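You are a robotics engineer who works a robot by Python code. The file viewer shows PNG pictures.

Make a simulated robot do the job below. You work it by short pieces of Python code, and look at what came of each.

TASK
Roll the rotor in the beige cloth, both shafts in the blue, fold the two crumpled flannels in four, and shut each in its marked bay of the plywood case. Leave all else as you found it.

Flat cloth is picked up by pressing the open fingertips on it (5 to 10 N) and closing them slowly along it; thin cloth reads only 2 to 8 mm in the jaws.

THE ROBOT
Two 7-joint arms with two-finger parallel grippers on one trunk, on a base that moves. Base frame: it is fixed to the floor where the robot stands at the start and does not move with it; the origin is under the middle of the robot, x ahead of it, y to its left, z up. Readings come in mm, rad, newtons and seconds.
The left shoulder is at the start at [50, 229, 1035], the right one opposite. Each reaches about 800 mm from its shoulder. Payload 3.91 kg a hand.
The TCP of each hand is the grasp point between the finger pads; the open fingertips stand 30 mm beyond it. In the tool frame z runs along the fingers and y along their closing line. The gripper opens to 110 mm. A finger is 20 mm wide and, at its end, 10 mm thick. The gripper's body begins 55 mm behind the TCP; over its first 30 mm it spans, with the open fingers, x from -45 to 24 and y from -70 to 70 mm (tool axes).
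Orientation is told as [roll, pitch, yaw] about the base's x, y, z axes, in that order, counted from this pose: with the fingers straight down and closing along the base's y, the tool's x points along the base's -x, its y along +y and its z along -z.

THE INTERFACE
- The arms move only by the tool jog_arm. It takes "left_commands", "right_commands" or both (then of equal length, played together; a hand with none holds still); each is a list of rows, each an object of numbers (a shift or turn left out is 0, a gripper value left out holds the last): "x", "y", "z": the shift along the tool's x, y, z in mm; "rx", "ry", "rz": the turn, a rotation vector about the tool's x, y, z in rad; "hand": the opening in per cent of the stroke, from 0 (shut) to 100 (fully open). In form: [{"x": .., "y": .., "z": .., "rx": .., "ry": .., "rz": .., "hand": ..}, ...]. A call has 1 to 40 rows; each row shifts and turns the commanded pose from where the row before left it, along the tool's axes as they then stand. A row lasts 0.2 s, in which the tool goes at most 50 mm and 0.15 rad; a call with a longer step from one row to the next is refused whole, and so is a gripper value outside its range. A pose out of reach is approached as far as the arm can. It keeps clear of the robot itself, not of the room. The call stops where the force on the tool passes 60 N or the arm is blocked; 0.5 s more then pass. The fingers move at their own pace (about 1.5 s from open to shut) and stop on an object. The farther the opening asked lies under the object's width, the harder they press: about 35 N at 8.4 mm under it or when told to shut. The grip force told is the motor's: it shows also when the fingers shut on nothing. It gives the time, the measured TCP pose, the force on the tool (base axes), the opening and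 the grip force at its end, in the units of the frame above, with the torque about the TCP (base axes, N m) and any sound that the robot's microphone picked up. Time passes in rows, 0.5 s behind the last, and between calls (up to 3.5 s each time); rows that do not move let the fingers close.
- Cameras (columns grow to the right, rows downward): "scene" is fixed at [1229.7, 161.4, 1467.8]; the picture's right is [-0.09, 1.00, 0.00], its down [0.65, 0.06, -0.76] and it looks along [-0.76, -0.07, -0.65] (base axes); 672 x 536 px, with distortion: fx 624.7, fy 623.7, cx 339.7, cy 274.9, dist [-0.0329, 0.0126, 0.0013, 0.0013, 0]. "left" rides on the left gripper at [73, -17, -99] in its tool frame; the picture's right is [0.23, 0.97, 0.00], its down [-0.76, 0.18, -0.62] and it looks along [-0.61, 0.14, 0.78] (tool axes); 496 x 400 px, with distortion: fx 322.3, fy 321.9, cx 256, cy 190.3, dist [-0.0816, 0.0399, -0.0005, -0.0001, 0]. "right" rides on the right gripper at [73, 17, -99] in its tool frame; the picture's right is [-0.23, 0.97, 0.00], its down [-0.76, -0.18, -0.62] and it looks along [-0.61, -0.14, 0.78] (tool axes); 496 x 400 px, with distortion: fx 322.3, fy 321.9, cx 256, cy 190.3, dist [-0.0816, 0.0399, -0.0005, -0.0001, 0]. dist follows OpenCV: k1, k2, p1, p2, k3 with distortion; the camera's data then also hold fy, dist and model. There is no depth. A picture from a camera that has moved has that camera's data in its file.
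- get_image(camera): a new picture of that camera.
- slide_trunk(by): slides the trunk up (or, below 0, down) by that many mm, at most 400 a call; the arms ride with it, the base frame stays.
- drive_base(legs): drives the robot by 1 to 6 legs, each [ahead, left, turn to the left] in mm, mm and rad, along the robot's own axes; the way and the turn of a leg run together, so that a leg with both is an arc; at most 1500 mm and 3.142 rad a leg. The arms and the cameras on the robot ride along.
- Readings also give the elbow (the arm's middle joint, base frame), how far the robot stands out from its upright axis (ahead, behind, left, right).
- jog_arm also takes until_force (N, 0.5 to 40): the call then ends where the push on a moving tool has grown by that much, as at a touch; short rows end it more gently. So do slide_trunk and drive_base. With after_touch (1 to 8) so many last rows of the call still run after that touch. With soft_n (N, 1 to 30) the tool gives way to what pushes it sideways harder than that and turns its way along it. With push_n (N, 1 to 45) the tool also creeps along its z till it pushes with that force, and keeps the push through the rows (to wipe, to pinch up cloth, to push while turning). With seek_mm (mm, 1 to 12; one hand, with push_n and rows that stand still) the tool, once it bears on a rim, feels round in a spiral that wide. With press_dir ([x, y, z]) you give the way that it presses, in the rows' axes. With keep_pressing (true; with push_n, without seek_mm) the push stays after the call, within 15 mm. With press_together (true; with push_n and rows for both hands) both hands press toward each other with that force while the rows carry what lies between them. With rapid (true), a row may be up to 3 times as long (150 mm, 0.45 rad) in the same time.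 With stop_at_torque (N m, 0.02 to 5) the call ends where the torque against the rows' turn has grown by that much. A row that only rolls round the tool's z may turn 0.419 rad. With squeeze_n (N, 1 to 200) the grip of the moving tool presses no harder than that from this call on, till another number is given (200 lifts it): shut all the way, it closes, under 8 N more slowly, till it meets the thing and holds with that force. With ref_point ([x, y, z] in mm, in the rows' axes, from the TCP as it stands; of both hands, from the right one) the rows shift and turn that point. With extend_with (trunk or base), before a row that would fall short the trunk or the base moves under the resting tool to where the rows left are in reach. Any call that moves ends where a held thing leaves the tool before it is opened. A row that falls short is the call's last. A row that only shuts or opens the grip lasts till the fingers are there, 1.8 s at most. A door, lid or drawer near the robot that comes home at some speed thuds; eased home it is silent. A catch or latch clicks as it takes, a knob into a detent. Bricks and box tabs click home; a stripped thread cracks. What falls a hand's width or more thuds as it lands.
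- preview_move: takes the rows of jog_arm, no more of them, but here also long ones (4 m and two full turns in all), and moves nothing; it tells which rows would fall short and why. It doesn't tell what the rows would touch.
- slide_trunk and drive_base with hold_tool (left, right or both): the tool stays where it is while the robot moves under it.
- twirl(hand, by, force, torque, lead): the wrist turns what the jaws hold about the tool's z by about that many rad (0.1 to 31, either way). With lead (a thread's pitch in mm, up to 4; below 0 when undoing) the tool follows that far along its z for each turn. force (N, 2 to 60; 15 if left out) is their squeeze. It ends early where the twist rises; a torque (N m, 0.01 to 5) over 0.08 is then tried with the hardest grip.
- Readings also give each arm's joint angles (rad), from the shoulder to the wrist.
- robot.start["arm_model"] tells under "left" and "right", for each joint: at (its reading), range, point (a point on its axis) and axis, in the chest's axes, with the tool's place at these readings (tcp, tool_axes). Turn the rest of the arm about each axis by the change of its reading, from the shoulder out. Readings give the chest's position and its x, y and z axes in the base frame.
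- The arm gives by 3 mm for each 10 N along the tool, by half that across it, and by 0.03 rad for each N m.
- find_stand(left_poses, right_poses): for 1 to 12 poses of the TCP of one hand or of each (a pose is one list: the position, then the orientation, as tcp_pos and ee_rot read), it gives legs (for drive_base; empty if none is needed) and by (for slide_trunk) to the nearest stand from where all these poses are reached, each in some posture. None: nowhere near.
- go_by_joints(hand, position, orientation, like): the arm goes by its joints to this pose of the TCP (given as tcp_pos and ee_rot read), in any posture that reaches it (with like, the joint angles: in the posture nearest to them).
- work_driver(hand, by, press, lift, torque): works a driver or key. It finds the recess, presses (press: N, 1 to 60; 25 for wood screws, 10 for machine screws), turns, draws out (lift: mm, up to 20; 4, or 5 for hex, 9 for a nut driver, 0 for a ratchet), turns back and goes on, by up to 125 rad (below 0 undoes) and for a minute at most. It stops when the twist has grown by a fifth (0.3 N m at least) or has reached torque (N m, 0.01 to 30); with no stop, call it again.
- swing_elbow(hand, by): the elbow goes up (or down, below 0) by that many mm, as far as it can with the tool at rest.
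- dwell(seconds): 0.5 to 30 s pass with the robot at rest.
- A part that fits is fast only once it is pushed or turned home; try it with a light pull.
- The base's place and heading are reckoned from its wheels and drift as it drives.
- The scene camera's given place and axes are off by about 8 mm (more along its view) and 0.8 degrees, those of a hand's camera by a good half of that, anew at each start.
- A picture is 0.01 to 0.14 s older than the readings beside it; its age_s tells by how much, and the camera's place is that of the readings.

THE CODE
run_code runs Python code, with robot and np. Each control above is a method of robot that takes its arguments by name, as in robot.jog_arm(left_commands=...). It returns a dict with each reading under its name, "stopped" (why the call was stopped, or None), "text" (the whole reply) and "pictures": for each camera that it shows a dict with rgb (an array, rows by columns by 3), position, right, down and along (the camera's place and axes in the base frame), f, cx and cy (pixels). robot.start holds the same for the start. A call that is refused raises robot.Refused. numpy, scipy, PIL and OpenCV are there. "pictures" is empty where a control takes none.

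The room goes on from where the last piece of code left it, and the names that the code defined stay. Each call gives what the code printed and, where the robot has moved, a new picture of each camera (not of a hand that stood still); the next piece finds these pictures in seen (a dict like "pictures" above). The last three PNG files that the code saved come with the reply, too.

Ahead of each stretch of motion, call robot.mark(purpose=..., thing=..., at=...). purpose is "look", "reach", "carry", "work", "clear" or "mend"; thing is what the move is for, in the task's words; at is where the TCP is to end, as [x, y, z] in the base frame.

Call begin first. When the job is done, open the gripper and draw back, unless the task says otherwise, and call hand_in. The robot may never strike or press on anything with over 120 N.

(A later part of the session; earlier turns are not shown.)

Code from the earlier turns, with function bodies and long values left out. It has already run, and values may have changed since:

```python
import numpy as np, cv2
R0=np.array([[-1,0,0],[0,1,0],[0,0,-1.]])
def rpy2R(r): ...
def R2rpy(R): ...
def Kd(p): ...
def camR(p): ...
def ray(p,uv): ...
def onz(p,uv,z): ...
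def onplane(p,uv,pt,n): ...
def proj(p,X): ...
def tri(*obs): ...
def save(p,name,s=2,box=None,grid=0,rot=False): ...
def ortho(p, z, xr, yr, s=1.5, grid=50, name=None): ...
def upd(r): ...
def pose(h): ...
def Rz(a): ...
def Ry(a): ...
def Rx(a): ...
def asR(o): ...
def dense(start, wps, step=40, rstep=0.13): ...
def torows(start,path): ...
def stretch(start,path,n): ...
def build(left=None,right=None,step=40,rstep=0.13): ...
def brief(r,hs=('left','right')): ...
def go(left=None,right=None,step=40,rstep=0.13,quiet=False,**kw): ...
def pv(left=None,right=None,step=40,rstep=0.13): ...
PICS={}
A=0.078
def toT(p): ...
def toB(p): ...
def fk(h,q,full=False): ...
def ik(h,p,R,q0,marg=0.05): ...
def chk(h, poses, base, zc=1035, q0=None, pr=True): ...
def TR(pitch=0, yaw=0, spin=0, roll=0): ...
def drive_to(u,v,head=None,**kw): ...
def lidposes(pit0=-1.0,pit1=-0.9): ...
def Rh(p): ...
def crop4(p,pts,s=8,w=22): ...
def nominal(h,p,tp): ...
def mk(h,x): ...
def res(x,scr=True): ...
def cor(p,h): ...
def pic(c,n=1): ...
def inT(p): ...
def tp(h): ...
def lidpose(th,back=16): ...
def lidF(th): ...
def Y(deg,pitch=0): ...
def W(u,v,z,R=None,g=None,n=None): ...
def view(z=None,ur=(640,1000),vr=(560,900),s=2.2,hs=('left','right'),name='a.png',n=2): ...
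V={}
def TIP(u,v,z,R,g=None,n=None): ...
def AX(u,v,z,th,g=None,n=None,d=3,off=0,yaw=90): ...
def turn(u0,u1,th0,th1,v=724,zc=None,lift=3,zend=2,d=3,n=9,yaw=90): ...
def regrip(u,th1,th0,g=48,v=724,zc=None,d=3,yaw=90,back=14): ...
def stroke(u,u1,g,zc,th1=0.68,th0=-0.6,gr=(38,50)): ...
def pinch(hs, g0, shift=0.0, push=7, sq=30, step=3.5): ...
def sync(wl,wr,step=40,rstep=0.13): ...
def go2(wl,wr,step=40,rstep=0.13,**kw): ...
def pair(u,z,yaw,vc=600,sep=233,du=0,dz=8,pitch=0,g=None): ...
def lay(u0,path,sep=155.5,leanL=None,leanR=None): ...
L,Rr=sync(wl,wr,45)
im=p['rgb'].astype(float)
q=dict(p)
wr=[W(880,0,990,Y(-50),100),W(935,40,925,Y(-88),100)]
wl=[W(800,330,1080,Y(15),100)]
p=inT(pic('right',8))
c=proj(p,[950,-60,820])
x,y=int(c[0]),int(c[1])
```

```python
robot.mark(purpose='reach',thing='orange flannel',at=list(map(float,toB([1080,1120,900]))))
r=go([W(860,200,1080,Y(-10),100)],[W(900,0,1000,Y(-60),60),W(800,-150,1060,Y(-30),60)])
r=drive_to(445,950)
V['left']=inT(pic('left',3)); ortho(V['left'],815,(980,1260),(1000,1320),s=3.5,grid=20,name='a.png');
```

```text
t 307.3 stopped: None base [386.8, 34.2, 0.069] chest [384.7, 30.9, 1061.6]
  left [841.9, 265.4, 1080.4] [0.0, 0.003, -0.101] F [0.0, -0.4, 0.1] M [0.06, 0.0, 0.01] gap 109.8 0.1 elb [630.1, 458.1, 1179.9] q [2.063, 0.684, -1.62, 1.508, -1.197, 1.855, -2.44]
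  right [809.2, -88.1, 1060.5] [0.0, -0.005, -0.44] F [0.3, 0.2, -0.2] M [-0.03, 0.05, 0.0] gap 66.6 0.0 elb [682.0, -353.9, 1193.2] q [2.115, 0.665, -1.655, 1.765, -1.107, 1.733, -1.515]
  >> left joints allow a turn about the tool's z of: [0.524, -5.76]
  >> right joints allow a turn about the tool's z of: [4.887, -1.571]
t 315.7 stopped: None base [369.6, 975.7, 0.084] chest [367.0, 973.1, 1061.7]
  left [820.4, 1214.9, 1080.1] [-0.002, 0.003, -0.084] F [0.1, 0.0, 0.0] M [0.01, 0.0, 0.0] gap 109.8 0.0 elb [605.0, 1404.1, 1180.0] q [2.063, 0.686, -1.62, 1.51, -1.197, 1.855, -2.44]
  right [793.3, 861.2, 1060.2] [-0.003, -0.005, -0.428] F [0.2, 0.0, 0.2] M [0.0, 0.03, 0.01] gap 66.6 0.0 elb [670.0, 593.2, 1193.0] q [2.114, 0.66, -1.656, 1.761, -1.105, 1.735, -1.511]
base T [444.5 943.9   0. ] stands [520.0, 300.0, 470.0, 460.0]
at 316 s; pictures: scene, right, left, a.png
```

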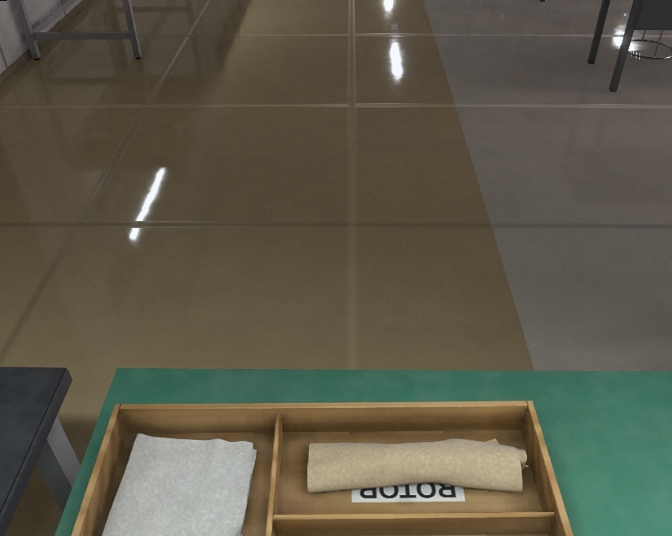

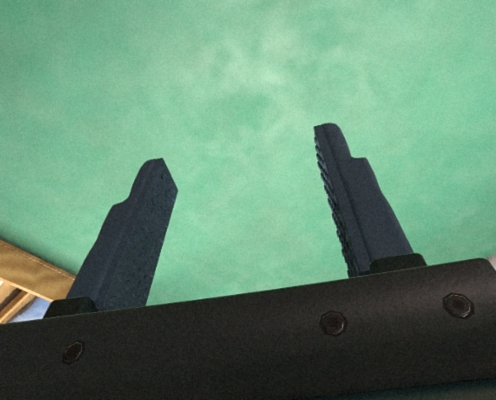

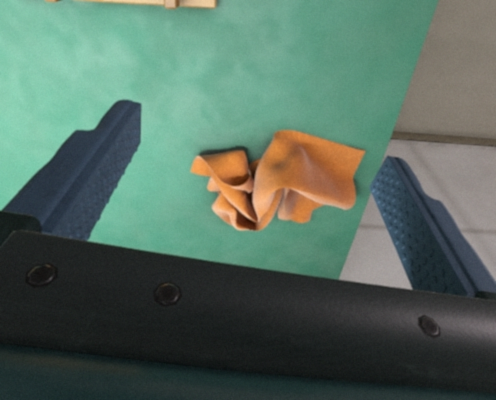

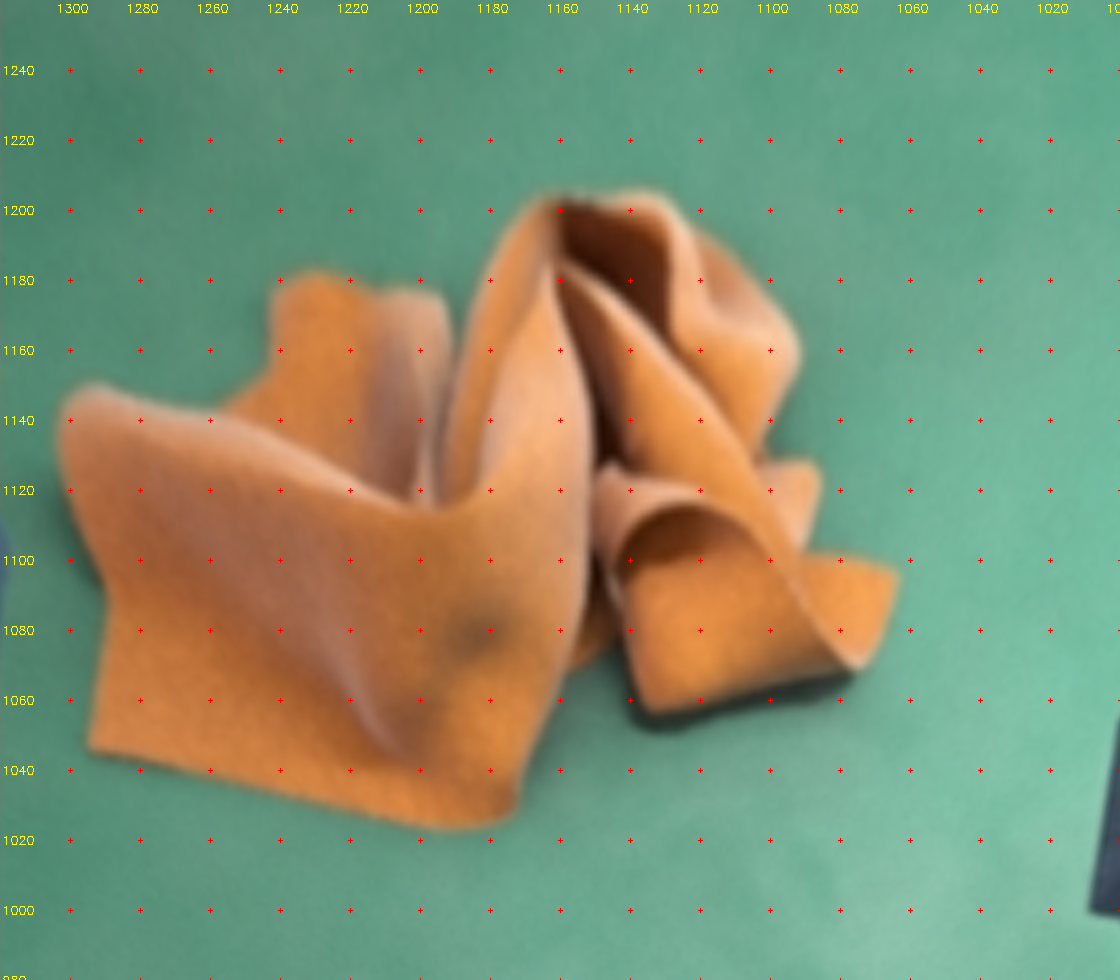

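```python
PICS['Lo1']=V['left']
wl=[W(1030,1170,985,Y(0),100)]; wr=[W(900,860,1060,Y(20),100)]
pv(wl,wr); r=go(wl,wr)
V['left']=inT(pic('left',4)); PICS['Lo2']=V['left']; save(V['left'],'a.png',4,box=(110,20,430,260),grid=20)
V['right']=inT(pic('right',4)); ortho(V['left'],815,(1000,1230),(1040,1320),s=4,grid=20,name='b.png');
```

```text
rows 7 | every row is in reach
t 317.5 stopped: None base [369.5, 975.5, 0.084] chest [366.6, 972.4, 1061.6]
  left [934.8, 1246.4, 984.8] [0.002, -0.002, 0.077] F [0.0, -0.2, 0.3] M [0.02, -0.01, 0.0] gap 109.8 0.0 elb [658.1, 1358.0, 1134.1] q [1.84, 0.499, -1.7, 1.033, -1.37, 1.693, -2.616]
  right [829.5, 927.8, 1060.4] [-0.003, 0.0, 0.433] F [0.2, -0.2, -0.3] M [0.03, 0.03, 0.0] gap 109.5 0.1 elb [707.9, 661.1, 1183.0] q [2.0, 0.422, -1.564, 1.508, -1.19, 1.775, -2.367]
  >> left joints allow a turn about the tool's z of: [0.349, -5.76]
  >> right joints allow a turn about the tool's z of: [5.76, -0.698]
at 317 s; pictures: scene, right, left, a.png, b.png
```

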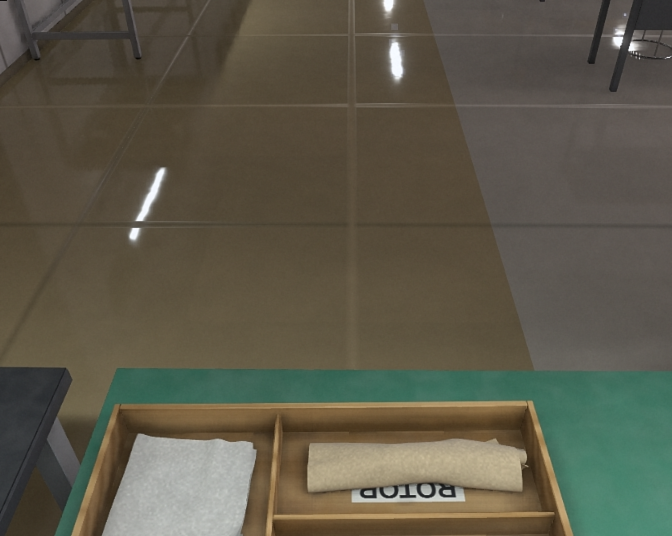

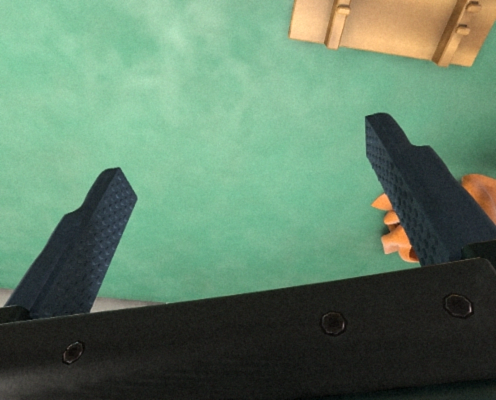

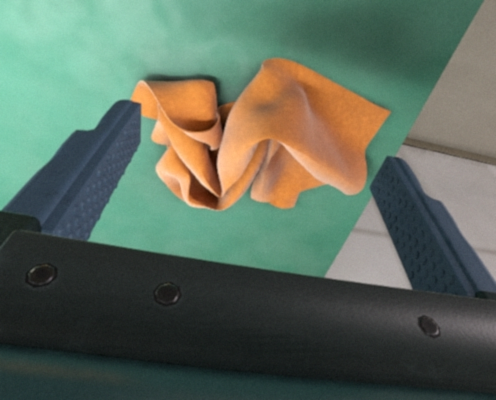

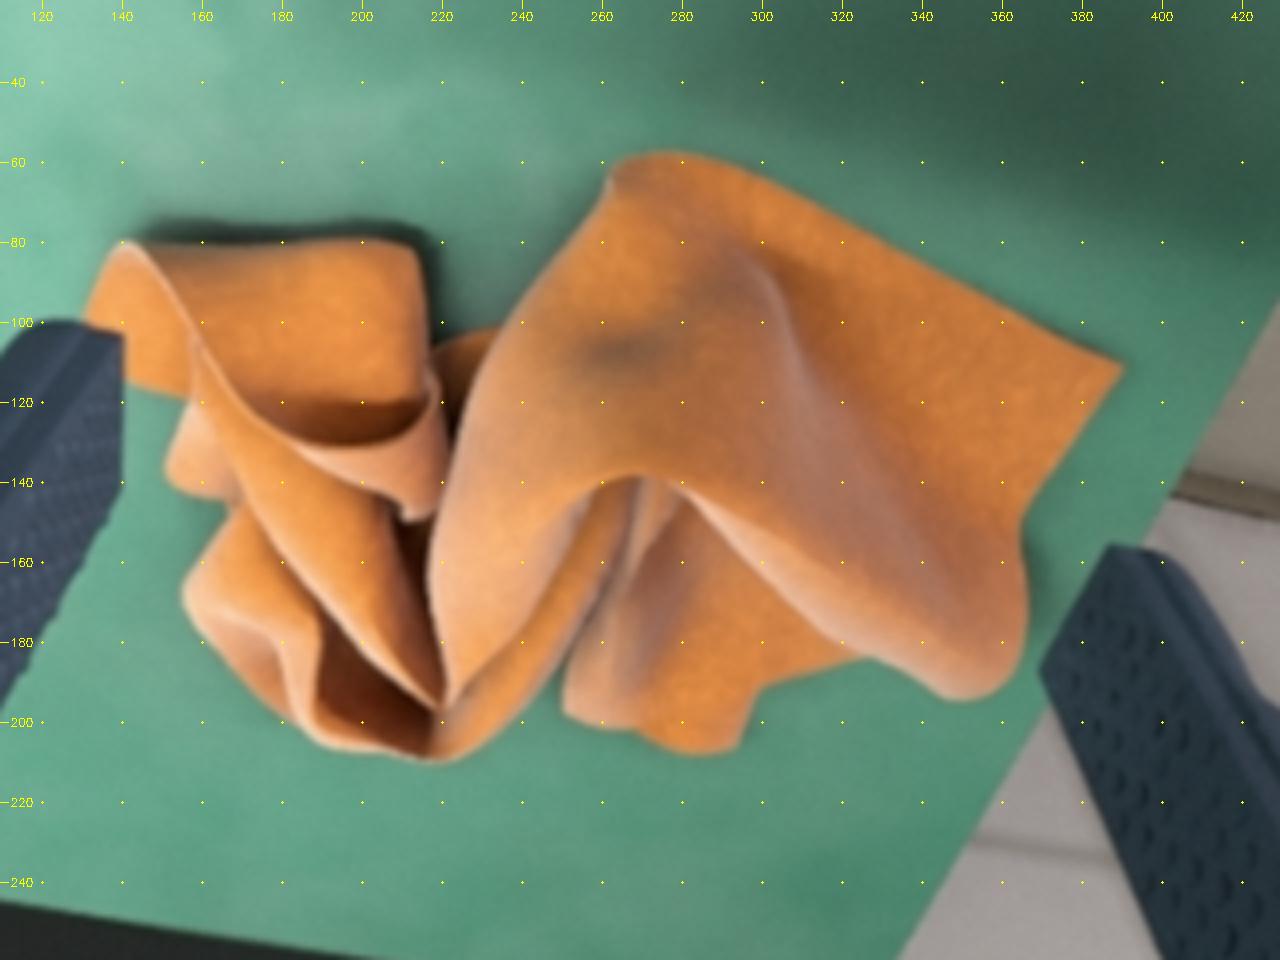

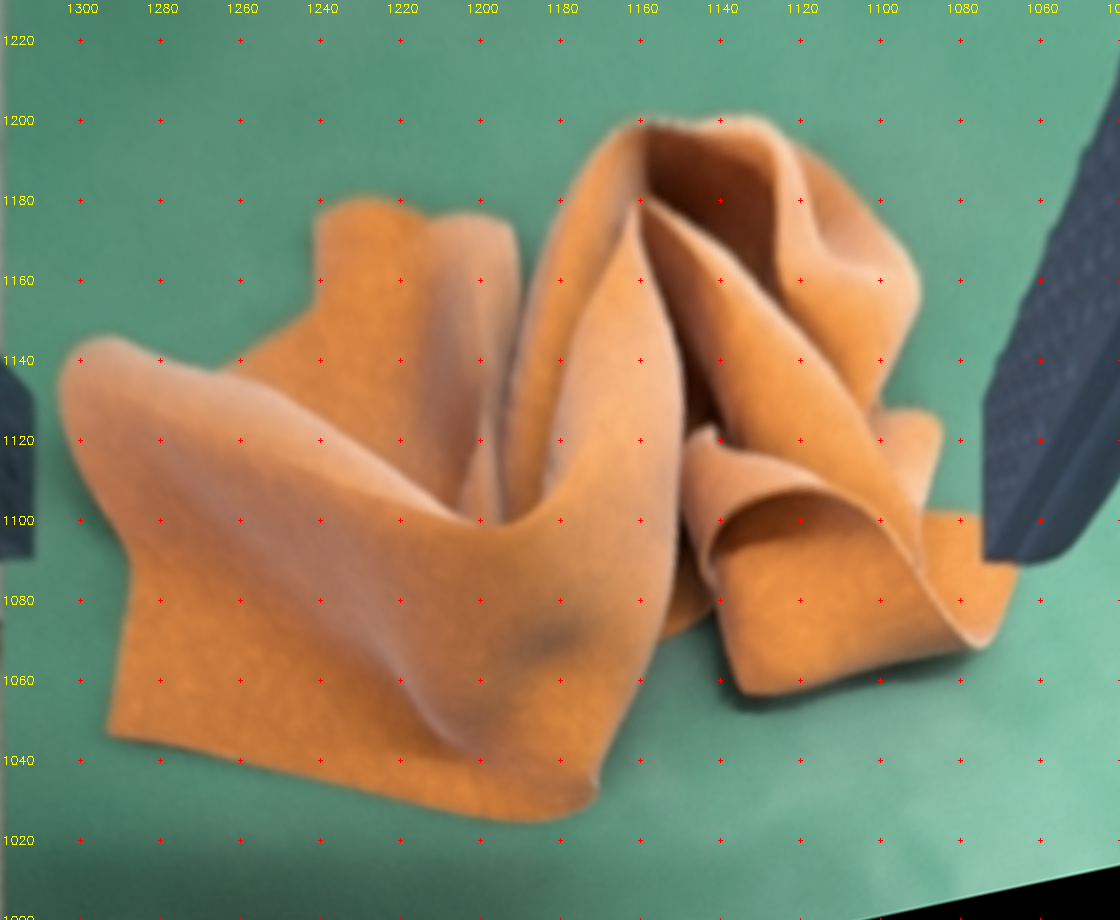

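```python
cA=onz(V['left'],(391,112),807); print(cA)
b=np.radians(306); c=cA[:2]+34*np.array([np.cos(b),np.sin(b)])
robot.mark(purpose='reach',thing='corner of the orange flannel',at=list(map(float,toB([c[0],c[1],837]))))
wl=[W(c[0]-5,c[1]-5,900,Y(34),32),W(c[0],c[1],856,Y(36),32,2)]
pv(wl); r=go(wl)
view(z=808,ur=(1010,1130),vr=(1210,1330),s=5,hs=('left',)); print(c)
```

```text
[1049.83  1298.269  807.   ]
rows 7 | every row is in reach
t 319.6 stopped: None base [369.5, 975.5, 0.084] chest [366.6, 972.5, 1061.6]
  left [967.6, 1350.4, 856.1] [-0.005, 0.0, 0.705] F [0.3, -0.2, 0.1] M [0.04, 0.02, 0.0] gap 35.4 0.0 elb [667.1, 1359.0, 1067.3] q [1.602, 0.501, -1.747, 0.686, -1.424, 1.487, -2.344]
  >> left joints allow a turn about the tool's z of: [0.524, -5.411]
[1069.815 1270.762]
at 320 s; pictures: scene, left, a.png
```

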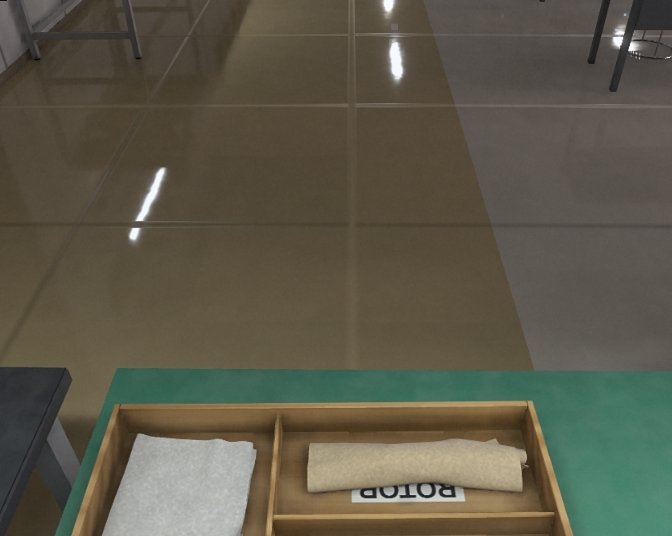

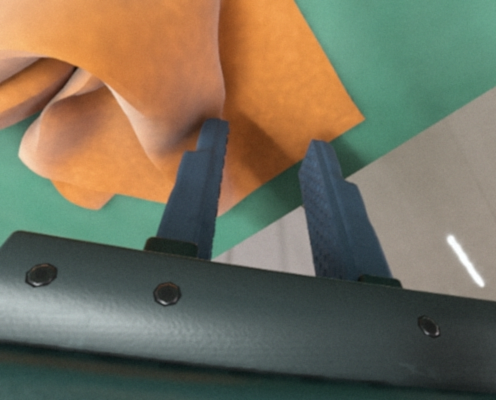

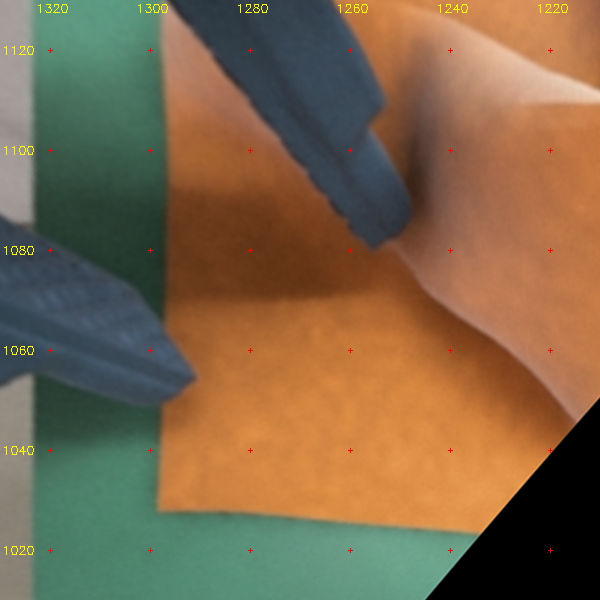

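```python
r=go([W(1051,1274.5,854,Y(43),None,2),W(1051,1274.5,841,None,None,2)],quiet=True)
V['left']=inT(pic('left',2)); ortho(V['left'],807,(1000,1110),(1210,1330),s=4,grid=20,name='a.png')
r=pinch(('left',),32,0,push=8)
save(pic('left',2),'b.png',4,box=(170,60,400,220))
```

```text
press [(array([1051. , 1274.1,  836.1]), [-1.7, 0.7, 9.2])]
gaps [('left', 2.0, array([1051.4, 1273.7,  836.1]))] None
at 327 s; pictures: scene, left, a.png, b.png
```

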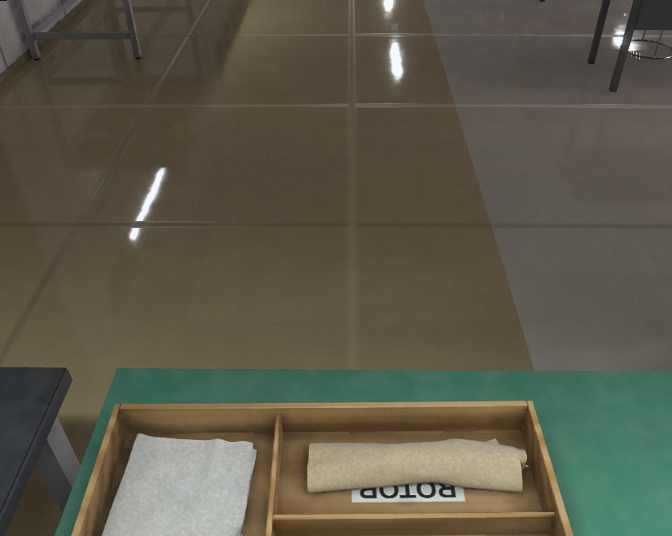

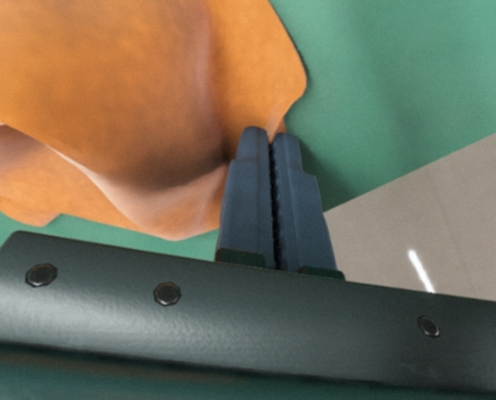

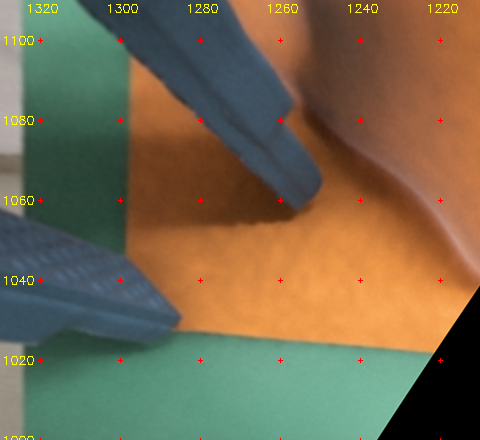

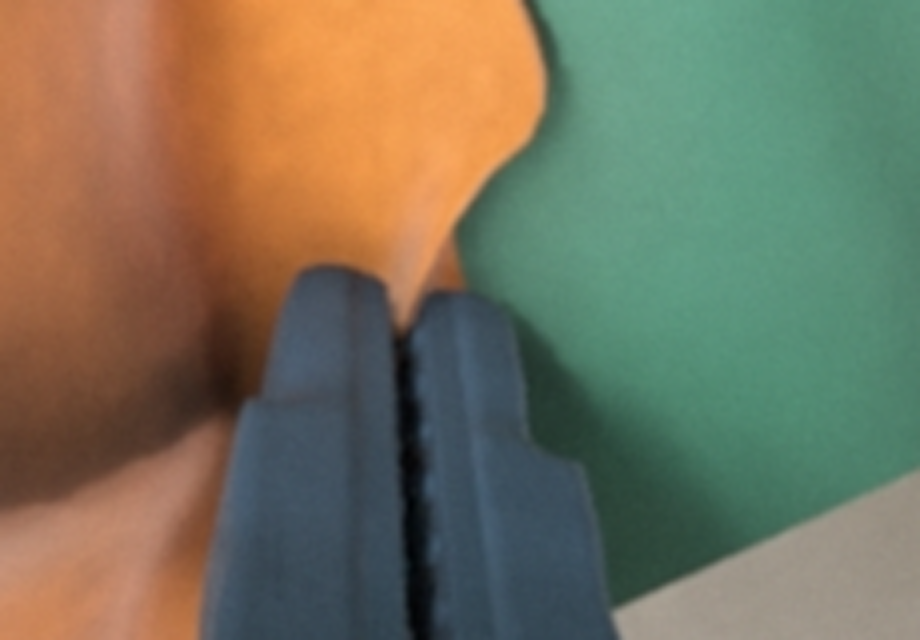

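```python
robot.mark(purpose='carry',thing='orange flannel to the folding area',at=list(map(float,toB([960,1170,1305]))))
wl=[W(1050,1272,860,Y(43),None,2),W(1035,1240,960,Y(40,-0.1)),W(1000,1190,1150,Y(35,-0.3)),W(960,1170,1305,Y(30,-0.5))]
p_=pv(wl,step=35)
if 'every row' in p_['text']: r=go(wl,step=35)
save(pic('right',2),'a.png',2)
```

```text
rows 17 | every row is in reach
t 330.6 stopped: None base [369.5, 975.5, 0.084] chest [367.0, 972.5, 1061.4]
  left [867.4, 1242.8, 1301.8] [-0.264, -0.421, 0.662] F [0.3, -0.1, 0.2] M [0.01, 0.09, 0.03] gap 2.0 35.7 elb [580.8, 1345.1, 1269.0] q [2.389, 0.476, -1.571, 0.972, -1.408, 1.855, -2.1]
  >> left joints allow a turn about the tool's z of: [0.873, -5.061]
at 331 s; pictures: scene, left, a.png
```

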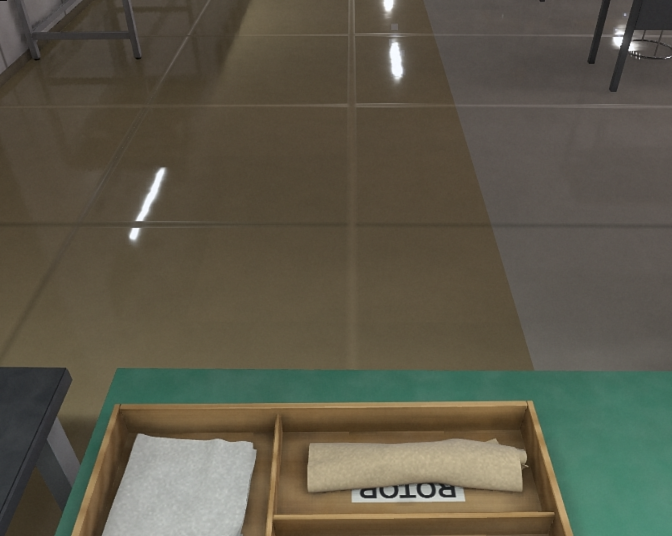

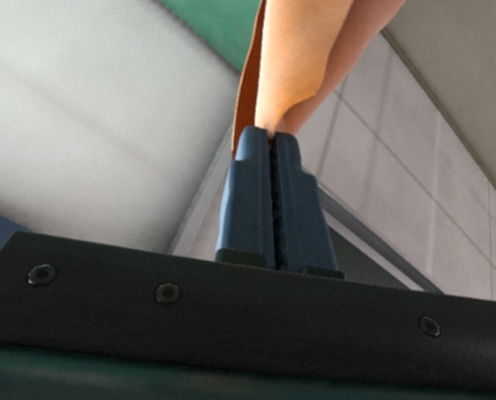

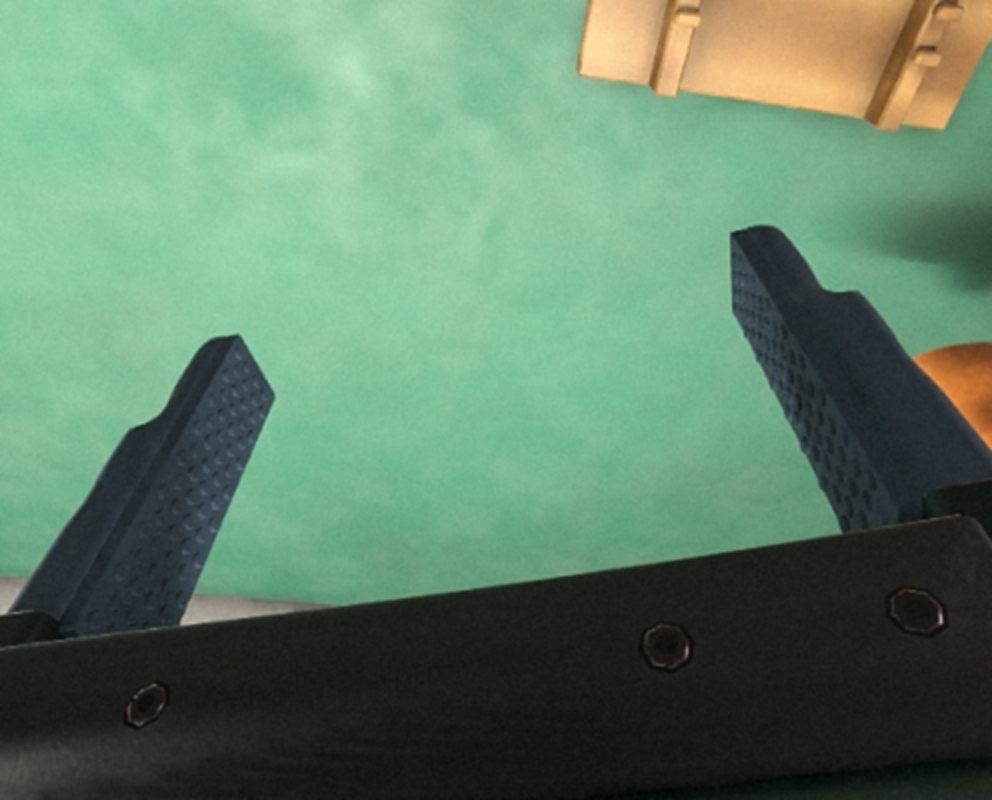

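```python
r=drive_to(400,590)
print(tp('left'),tp('right'))
wl=[W(800,640,1315,Y(30,-0.45)),W(720,540,1315,Y(25,-0.4)),W(730,560,1270,Y(25,-0.35)),W(790,630,1190,Y(30,-0.25)),W(870,710,1060,Y(35,-0.1)),W(940,780,940,Y(40)),W(1000,845,865,Y(45))]
wr=[W(780,330,1070,Y(15),100)]
pv(right=wr); pv(wl,step=45)
```

```text
t 337.9 stopped: None base [352.0, 612.0, 0.087] chest [349.8, 611.8, 1061.3]
  left [849.2, 883.5, 1300.7] [-0.264, -0.421, 0.665] F [0.1, -0.2, -0.1] M [0.04, 0.05, 0.04] gap 2.0 35.1 elb [562.9, 985.0, 1269.0] q [2.389, 0.48, -1.571, 0.977, -1.408, 1.855, -2.096]
  right [813.0, 567.5, 1059.9] [-0.003, -0.002, 0.431] F [0.3, 0.0, -0.1] M [0.01, 0.04, 0.0] gap 109.5 0.1 elb [691.1, 300.9, 1183.0] q [2.0, 0.424, -1.564, 1.508, -1.19, 1.775, -2.365]
base T [398.6 582.7   0. ] stands [550.0, 300.0, 410.0, 400.0]
[ 915.461  814.643 1300.7  ] [ 854.748  502.425 1059.9  ]
rows 5 | every row is in reach
rows 24 | every row is in reach
at 338 s; pictures: scene, right, left
```

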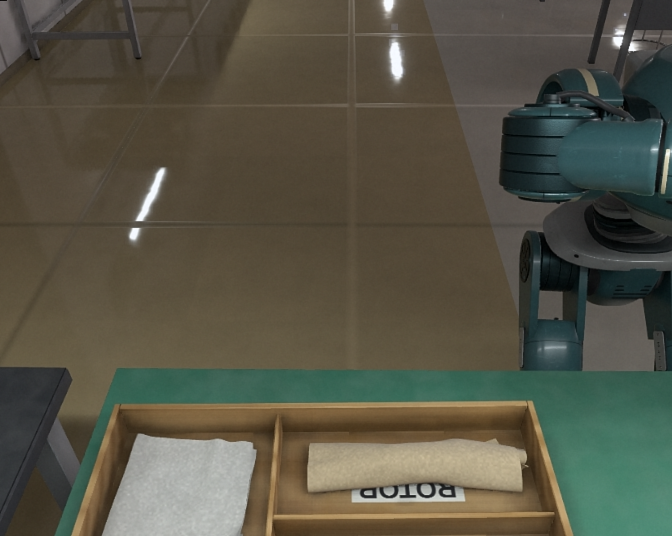

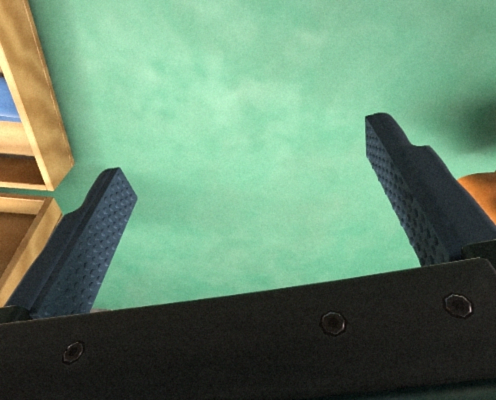

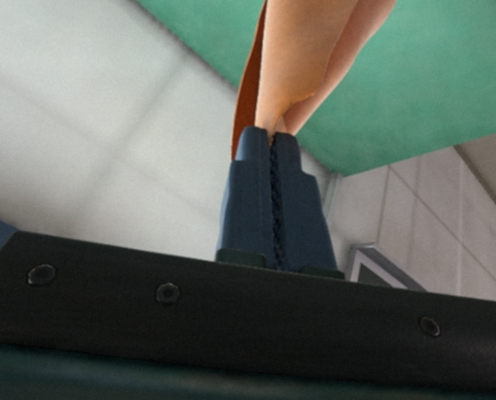

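```python
robot.mark(purpose='work',thing='spread the orange flannel',at=list(map(float,toB([1000,845,865]))))
Rv=Rz(A)@Rx(0.75)@Rz(np.radians(12))@R0
wl=[W(860,730,1315,Y(30,-0.48)),W(730,560,1315,Y(25,-0.4))]
wr=[W(780,350,1080,Rz(A)@Rx(0.3)@Rz(np.radians(15))@R0,100),W(690,330,1080,Rv,100)]
L,Rr=sync(wl,wr,28); p_=pv(L,Rr,49.9,0.1499)
if 'every row' in p_['text']: r=go2(wl,wr,28)
V['right']=inT(pic('right',3)); save(V['right'],'a.png',2.5)
```

```text
rows 15 | every row is in reach
sep [406, 414, 421, 429, 437, 445, 453, 437, 421, 405, 389, 374, 359, 345, 331]
t 341.5 stopped: None base [352.0, 611.8, 0.087] chest [349.7, 611.4, 1061.1]
  left [683.8, 614.6, 1315.6] [-0.18, -0.36, 0.55] F [0.0, -0.4, 0.1] M [0.03, 0.03, 0.05] gap 2.0 35.7 elb [522.9, 851.9, 1336.8] q [2.662, 0.054, -1.524, 1.103, -0.96, 1.923, -1.529]
  right [662.1, 382.0, 1081.2] [0.737, -0.14, 0.236] F [0.3, 0.3, -0.2] M [0.02, 0.02, 0.03] gap 109.5 0.1 elb [471.8, 81.8, 1076.1] q [1.922, 1.534, -1.333, 2.14, -0.667, 1.52, -2.529]
  >> left joints allow a turn about the tool's z of: [1.396, -4.712]
  >> right joints allow a turn about the tool's z of: [5.411, -0.349]
at 342 s; pictures: scene, right, left, a.png
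```

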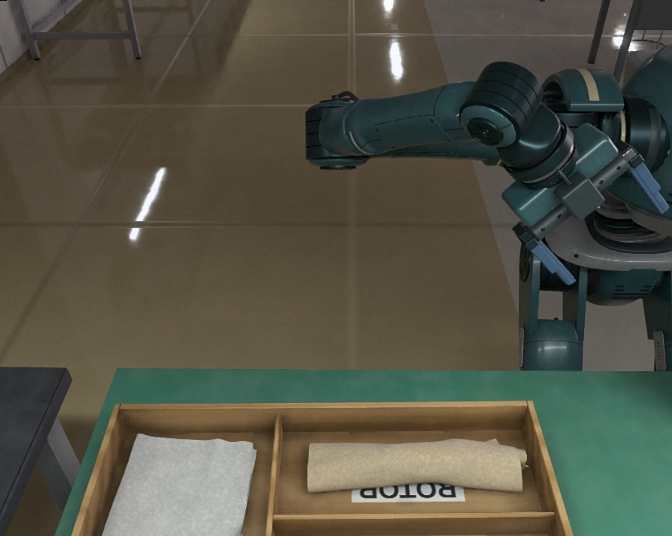

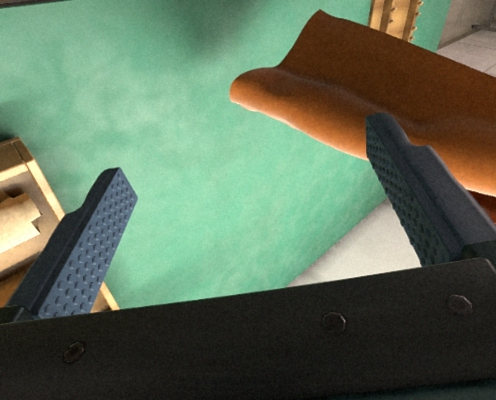

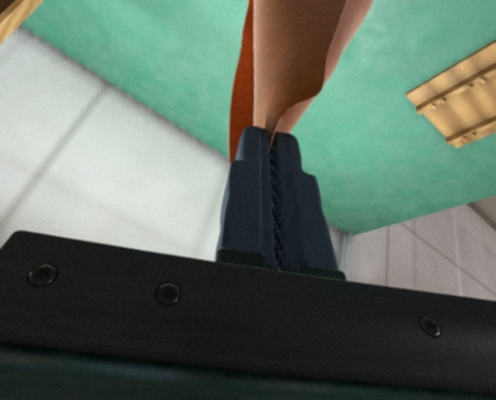

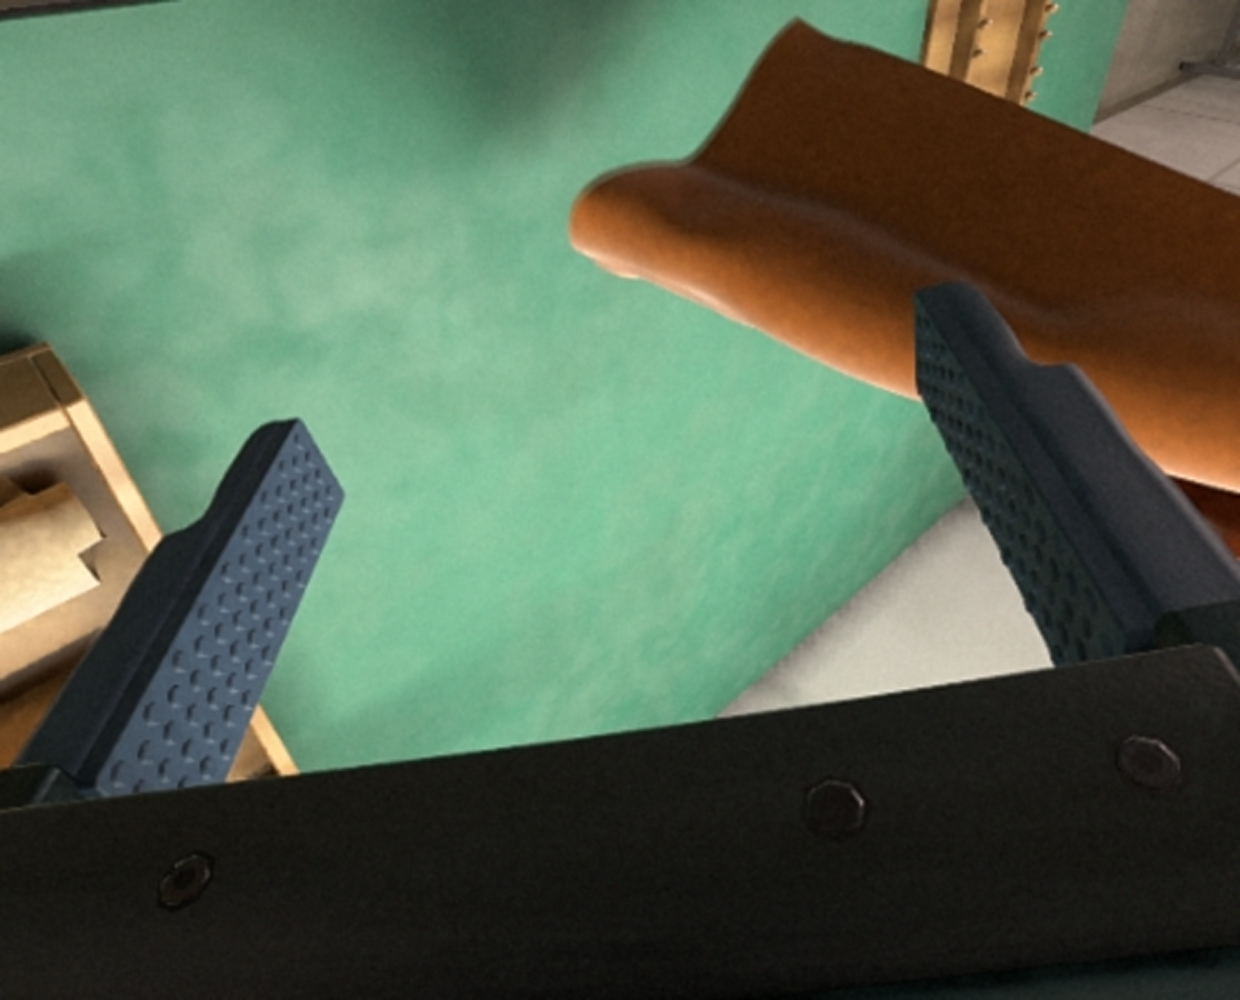

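```python
for v in (540,570,600): print(onplane(V['right'],(319,8),[0,v,0],[0,1,0]).round(),onplane(V['right'],(229,92),[0,v,0],[0,1,0]).round())
wl=[W(735,565,1285,Y(25,-0.38)),W(795,630,1195,Y(30,-0.25)),W(870,710,1065,Y(35,-0.1)),W(935,780,950,Y(40)),W(990,840,865,Y(45))]
r=go(wl,step=32)
V['right']=inT(pic('right',3)); ortho(V['right'],812,(630,1050),(400,900),s=2.2,name='a.png');
```

```text
[657. 540. 952.] [776. 540. 810.]
[662. 570. 930.] [794. 570. 772.]
[668. 600. 907.] [813. 600. 733.]
t 349.5 stopped: None base [352.0, 611.8, 0.087] chest [349.6, 611.2, 1061.0]
  left [921.4, 914.7, 864.8] [0.007, 0.002, 0.857] F [0.2, -0.2, -0.3] M [-0.01, 0.02, -0.03] gap 2.0 35.2 elb [641.0, 1008.1, 1102.1] q [1.745, 0.534, -1.95, 1.058, -1.295, 1.403, -1.897]
  >> left joints allow a turn about the tool's z of: [1.047, -5.061]
at 349 s; pictures: scene, left, a.png
```

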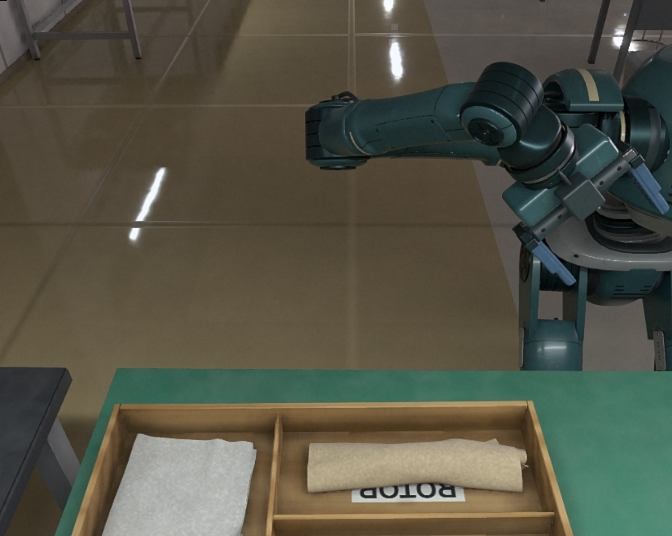

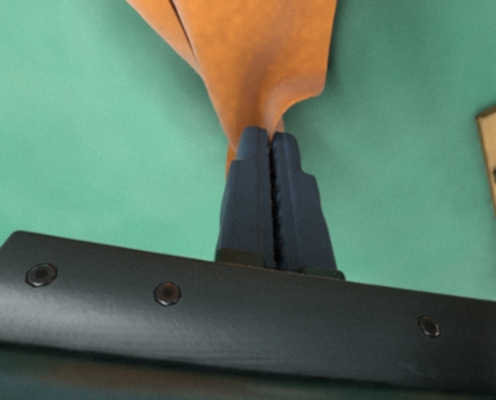

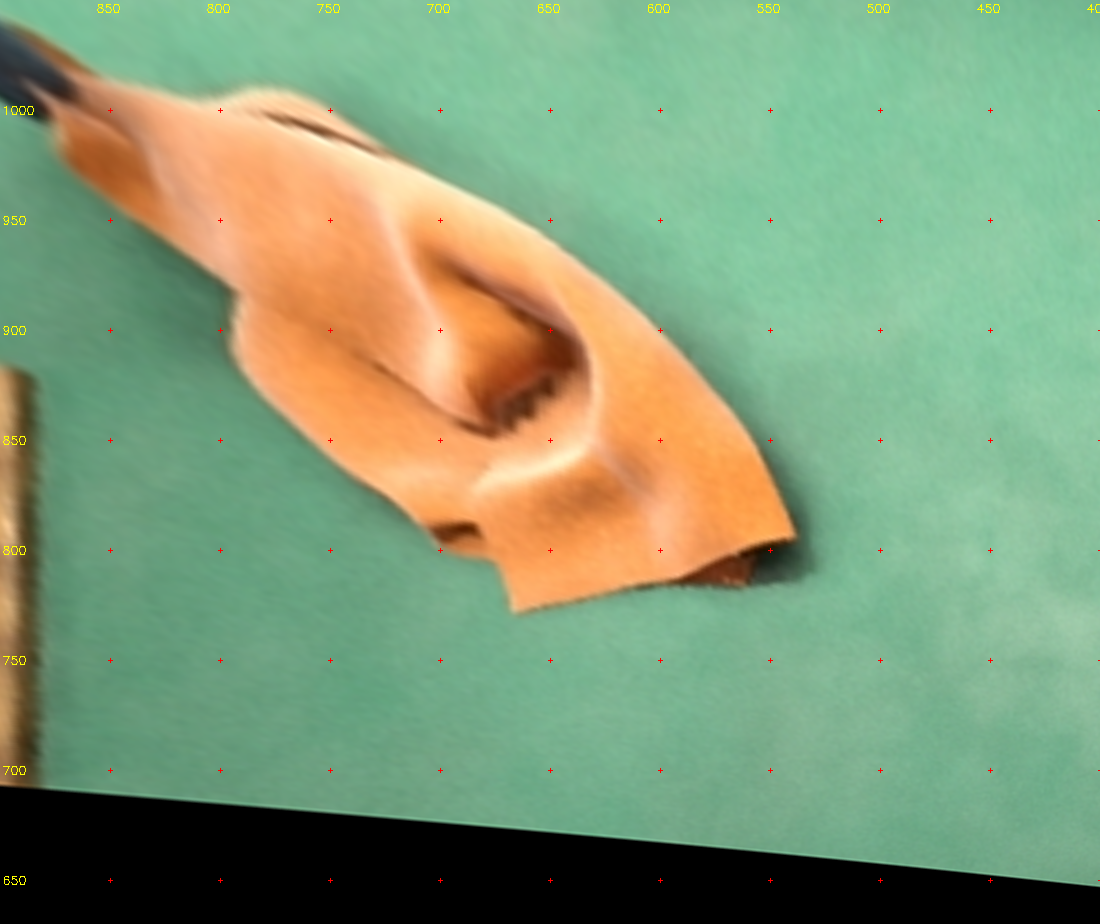

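```python
robot.mark(purpose='reach',thing='second corner of the orange flannel',at=list(map(float,toB([800,651,836]))))
wr=[W(740,520,1010,Y(-55),60),W(795,640,915,Y(-118),32)]
p_=pv(right=wr,step=45,rstep=0.148)
if 'every row' in p_['text']: r=go(right=wr,step=45,rstep=0.148)
V['right']=inT(pic('right',3)); ortho(V['right'],808,(730,890),(540,730),s=5,grid=20,name='a.png');
```

```text
rows 18 | every row is in reach
t 353.7 stopped: None base [352.0, 611.8, 0.087] chest [349.6, 611.3, 1061.1]
  right [742.4, 699.7, 915.2] [0.005, 0.002, -1.981] F [0.3, -0.3, -0.1] M [0.05, 0.04, 0.0] gap 36.4 0.0 elb [702.9, 412.0, 1183.0] q [1.997, 0.059, -1.899, 1.613, -1.145, 1.279, 0.342]
  >> right joints allow a turn about the tool's z of: [3.316, -3.316]
at 354 s; pictures: scene, right, a.png
```

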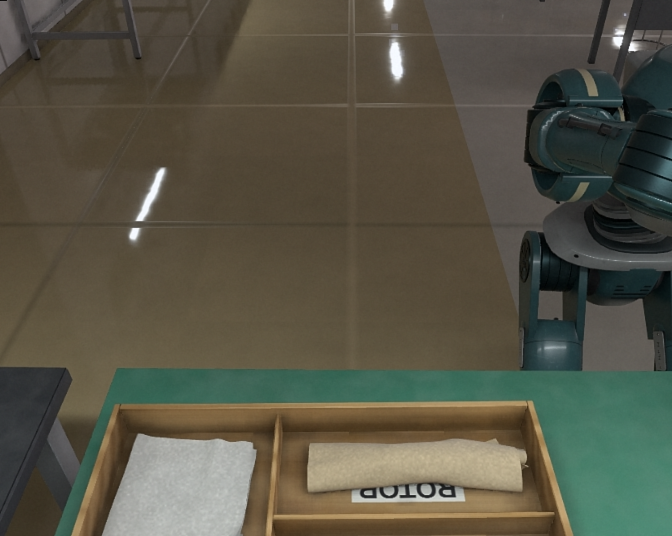

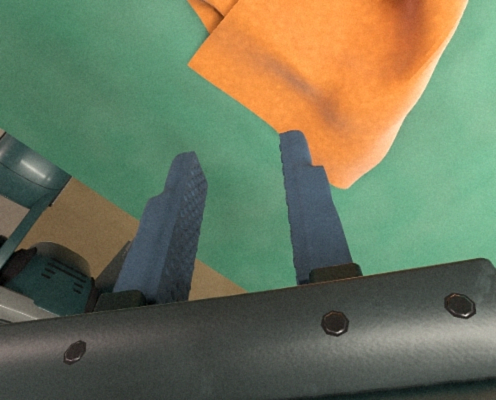

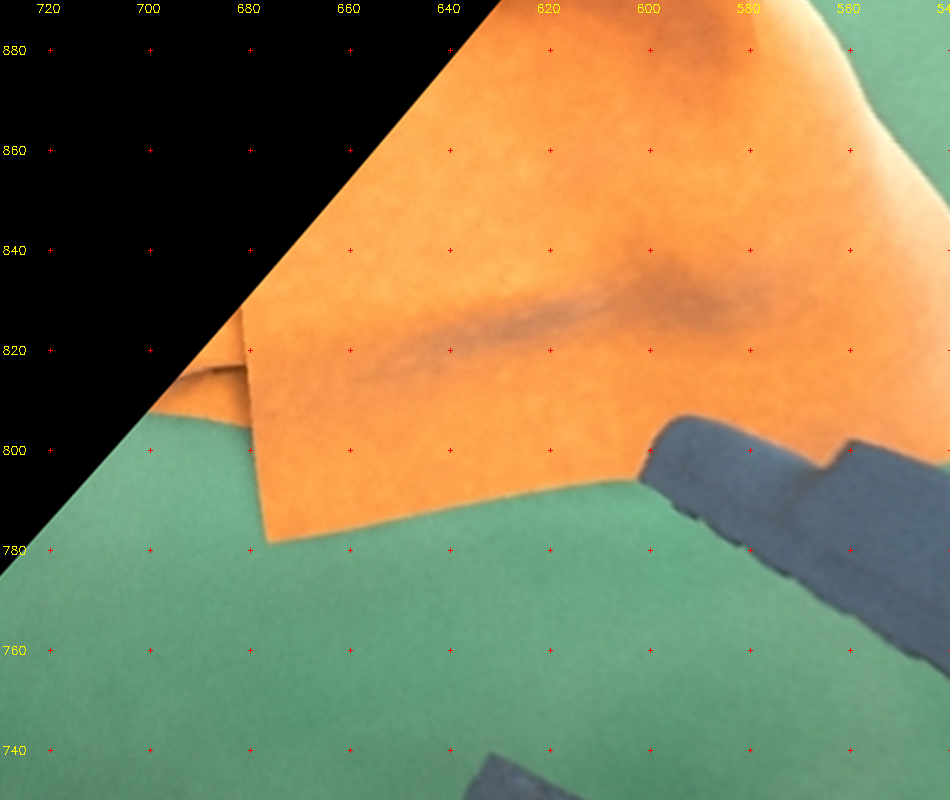

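```python
import inspect
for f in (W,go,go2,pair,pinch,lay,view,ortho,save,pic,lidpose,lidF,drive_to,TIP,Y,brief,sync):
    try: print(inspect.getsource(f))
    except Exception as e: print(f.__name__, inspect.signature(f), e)
print(tp('left'),tp('right'))
p=pic('scene',3); save(p,'s.png',2)
p=pic('right',3); save(p,'r.png',2)
p=pic('left',3); save(p,'l.png',2)
```

```text
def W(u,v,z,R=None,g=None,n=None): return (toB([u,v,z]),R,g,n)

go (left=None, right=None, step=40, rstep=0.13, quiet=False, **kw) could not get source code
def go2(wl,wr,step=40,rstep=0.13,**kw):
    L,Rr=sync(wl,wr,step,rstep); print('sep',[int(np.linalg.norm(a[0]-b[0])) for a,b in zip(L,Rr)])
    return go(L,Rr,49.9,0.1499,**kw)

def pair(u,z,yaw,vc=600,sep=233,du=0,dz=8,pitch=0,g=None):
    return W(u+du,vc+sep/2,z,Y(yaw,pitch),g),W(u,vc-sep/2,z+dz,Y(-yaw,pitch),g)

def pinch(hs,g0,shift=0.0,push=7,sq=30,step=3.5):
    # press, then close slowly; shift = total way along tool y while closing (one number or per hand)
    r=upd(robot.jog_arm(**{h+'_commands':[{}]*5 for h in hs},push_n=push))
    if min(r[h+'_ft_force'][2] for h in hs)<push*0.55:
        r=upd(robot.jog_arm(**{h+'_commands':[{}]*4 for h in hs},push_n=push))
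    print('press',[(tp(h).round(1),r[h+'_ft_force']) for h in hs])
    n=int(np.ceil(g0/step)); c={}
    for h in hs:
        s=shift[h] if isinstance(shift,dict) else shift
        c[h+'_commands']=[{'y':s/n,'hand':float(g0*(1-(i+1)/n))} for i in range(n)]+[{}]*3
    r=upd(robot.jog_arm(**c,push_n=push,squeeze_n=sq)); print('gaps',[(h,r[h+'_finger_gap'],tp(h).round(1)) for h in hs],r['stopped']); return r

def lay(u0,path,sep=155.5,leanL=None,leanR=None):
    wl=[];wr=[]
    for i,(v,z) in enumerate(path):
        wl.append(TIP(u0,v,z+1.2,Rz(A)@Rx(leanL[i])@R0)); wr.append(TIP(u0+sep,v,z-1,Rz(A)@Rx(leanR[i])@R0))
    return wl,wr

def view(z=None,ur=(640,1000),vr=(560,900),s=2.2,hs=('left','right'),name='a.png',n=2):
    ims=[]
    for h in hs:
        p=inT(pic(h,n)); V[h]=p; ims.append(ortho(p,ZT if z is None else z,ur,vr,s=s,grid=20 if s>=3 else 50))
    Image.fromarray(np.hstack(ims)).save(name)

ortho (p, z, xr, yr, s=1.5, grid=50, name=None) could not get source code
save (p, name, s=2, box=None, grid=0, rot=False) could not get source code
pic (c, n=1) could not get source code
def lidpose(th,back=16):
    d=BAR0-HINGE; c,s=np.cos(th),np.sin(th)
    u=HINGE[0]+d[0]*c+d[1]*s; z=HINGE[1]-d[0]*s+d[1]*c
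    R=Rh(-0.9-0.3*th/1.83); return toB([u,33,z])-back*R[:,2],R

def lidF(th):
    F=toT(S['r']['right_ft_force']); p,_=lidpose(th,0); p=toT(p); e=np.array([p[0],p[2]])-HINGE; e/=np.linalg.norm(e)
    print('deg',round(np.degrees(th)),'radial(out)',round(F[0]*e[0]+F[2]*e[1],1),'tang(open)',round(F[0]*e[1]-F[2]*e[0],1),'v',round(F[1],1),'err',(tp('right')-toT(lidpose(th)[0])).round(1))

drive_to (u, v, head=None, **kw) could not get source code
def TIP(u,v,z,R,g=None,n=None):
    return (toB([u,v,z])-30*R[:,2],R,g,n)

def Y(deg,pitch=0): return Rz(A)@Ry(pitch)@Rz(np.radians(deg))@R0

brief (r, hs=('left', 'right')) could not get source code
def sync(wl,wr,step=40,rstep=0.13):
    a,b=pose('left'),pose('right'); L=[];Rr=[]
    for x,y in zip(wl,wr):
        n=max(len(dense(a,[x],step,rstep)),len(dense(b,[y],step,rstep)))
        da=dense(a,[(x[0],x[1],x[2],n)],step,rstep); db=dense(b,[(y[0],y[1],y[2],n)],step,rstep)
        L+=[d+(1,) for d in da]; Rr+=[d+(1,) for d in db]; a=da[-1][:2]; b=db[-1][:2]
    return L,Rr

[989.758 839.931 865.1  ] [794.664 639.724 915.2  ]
at 354 s; pictures: s.png, r.png, l.png
```

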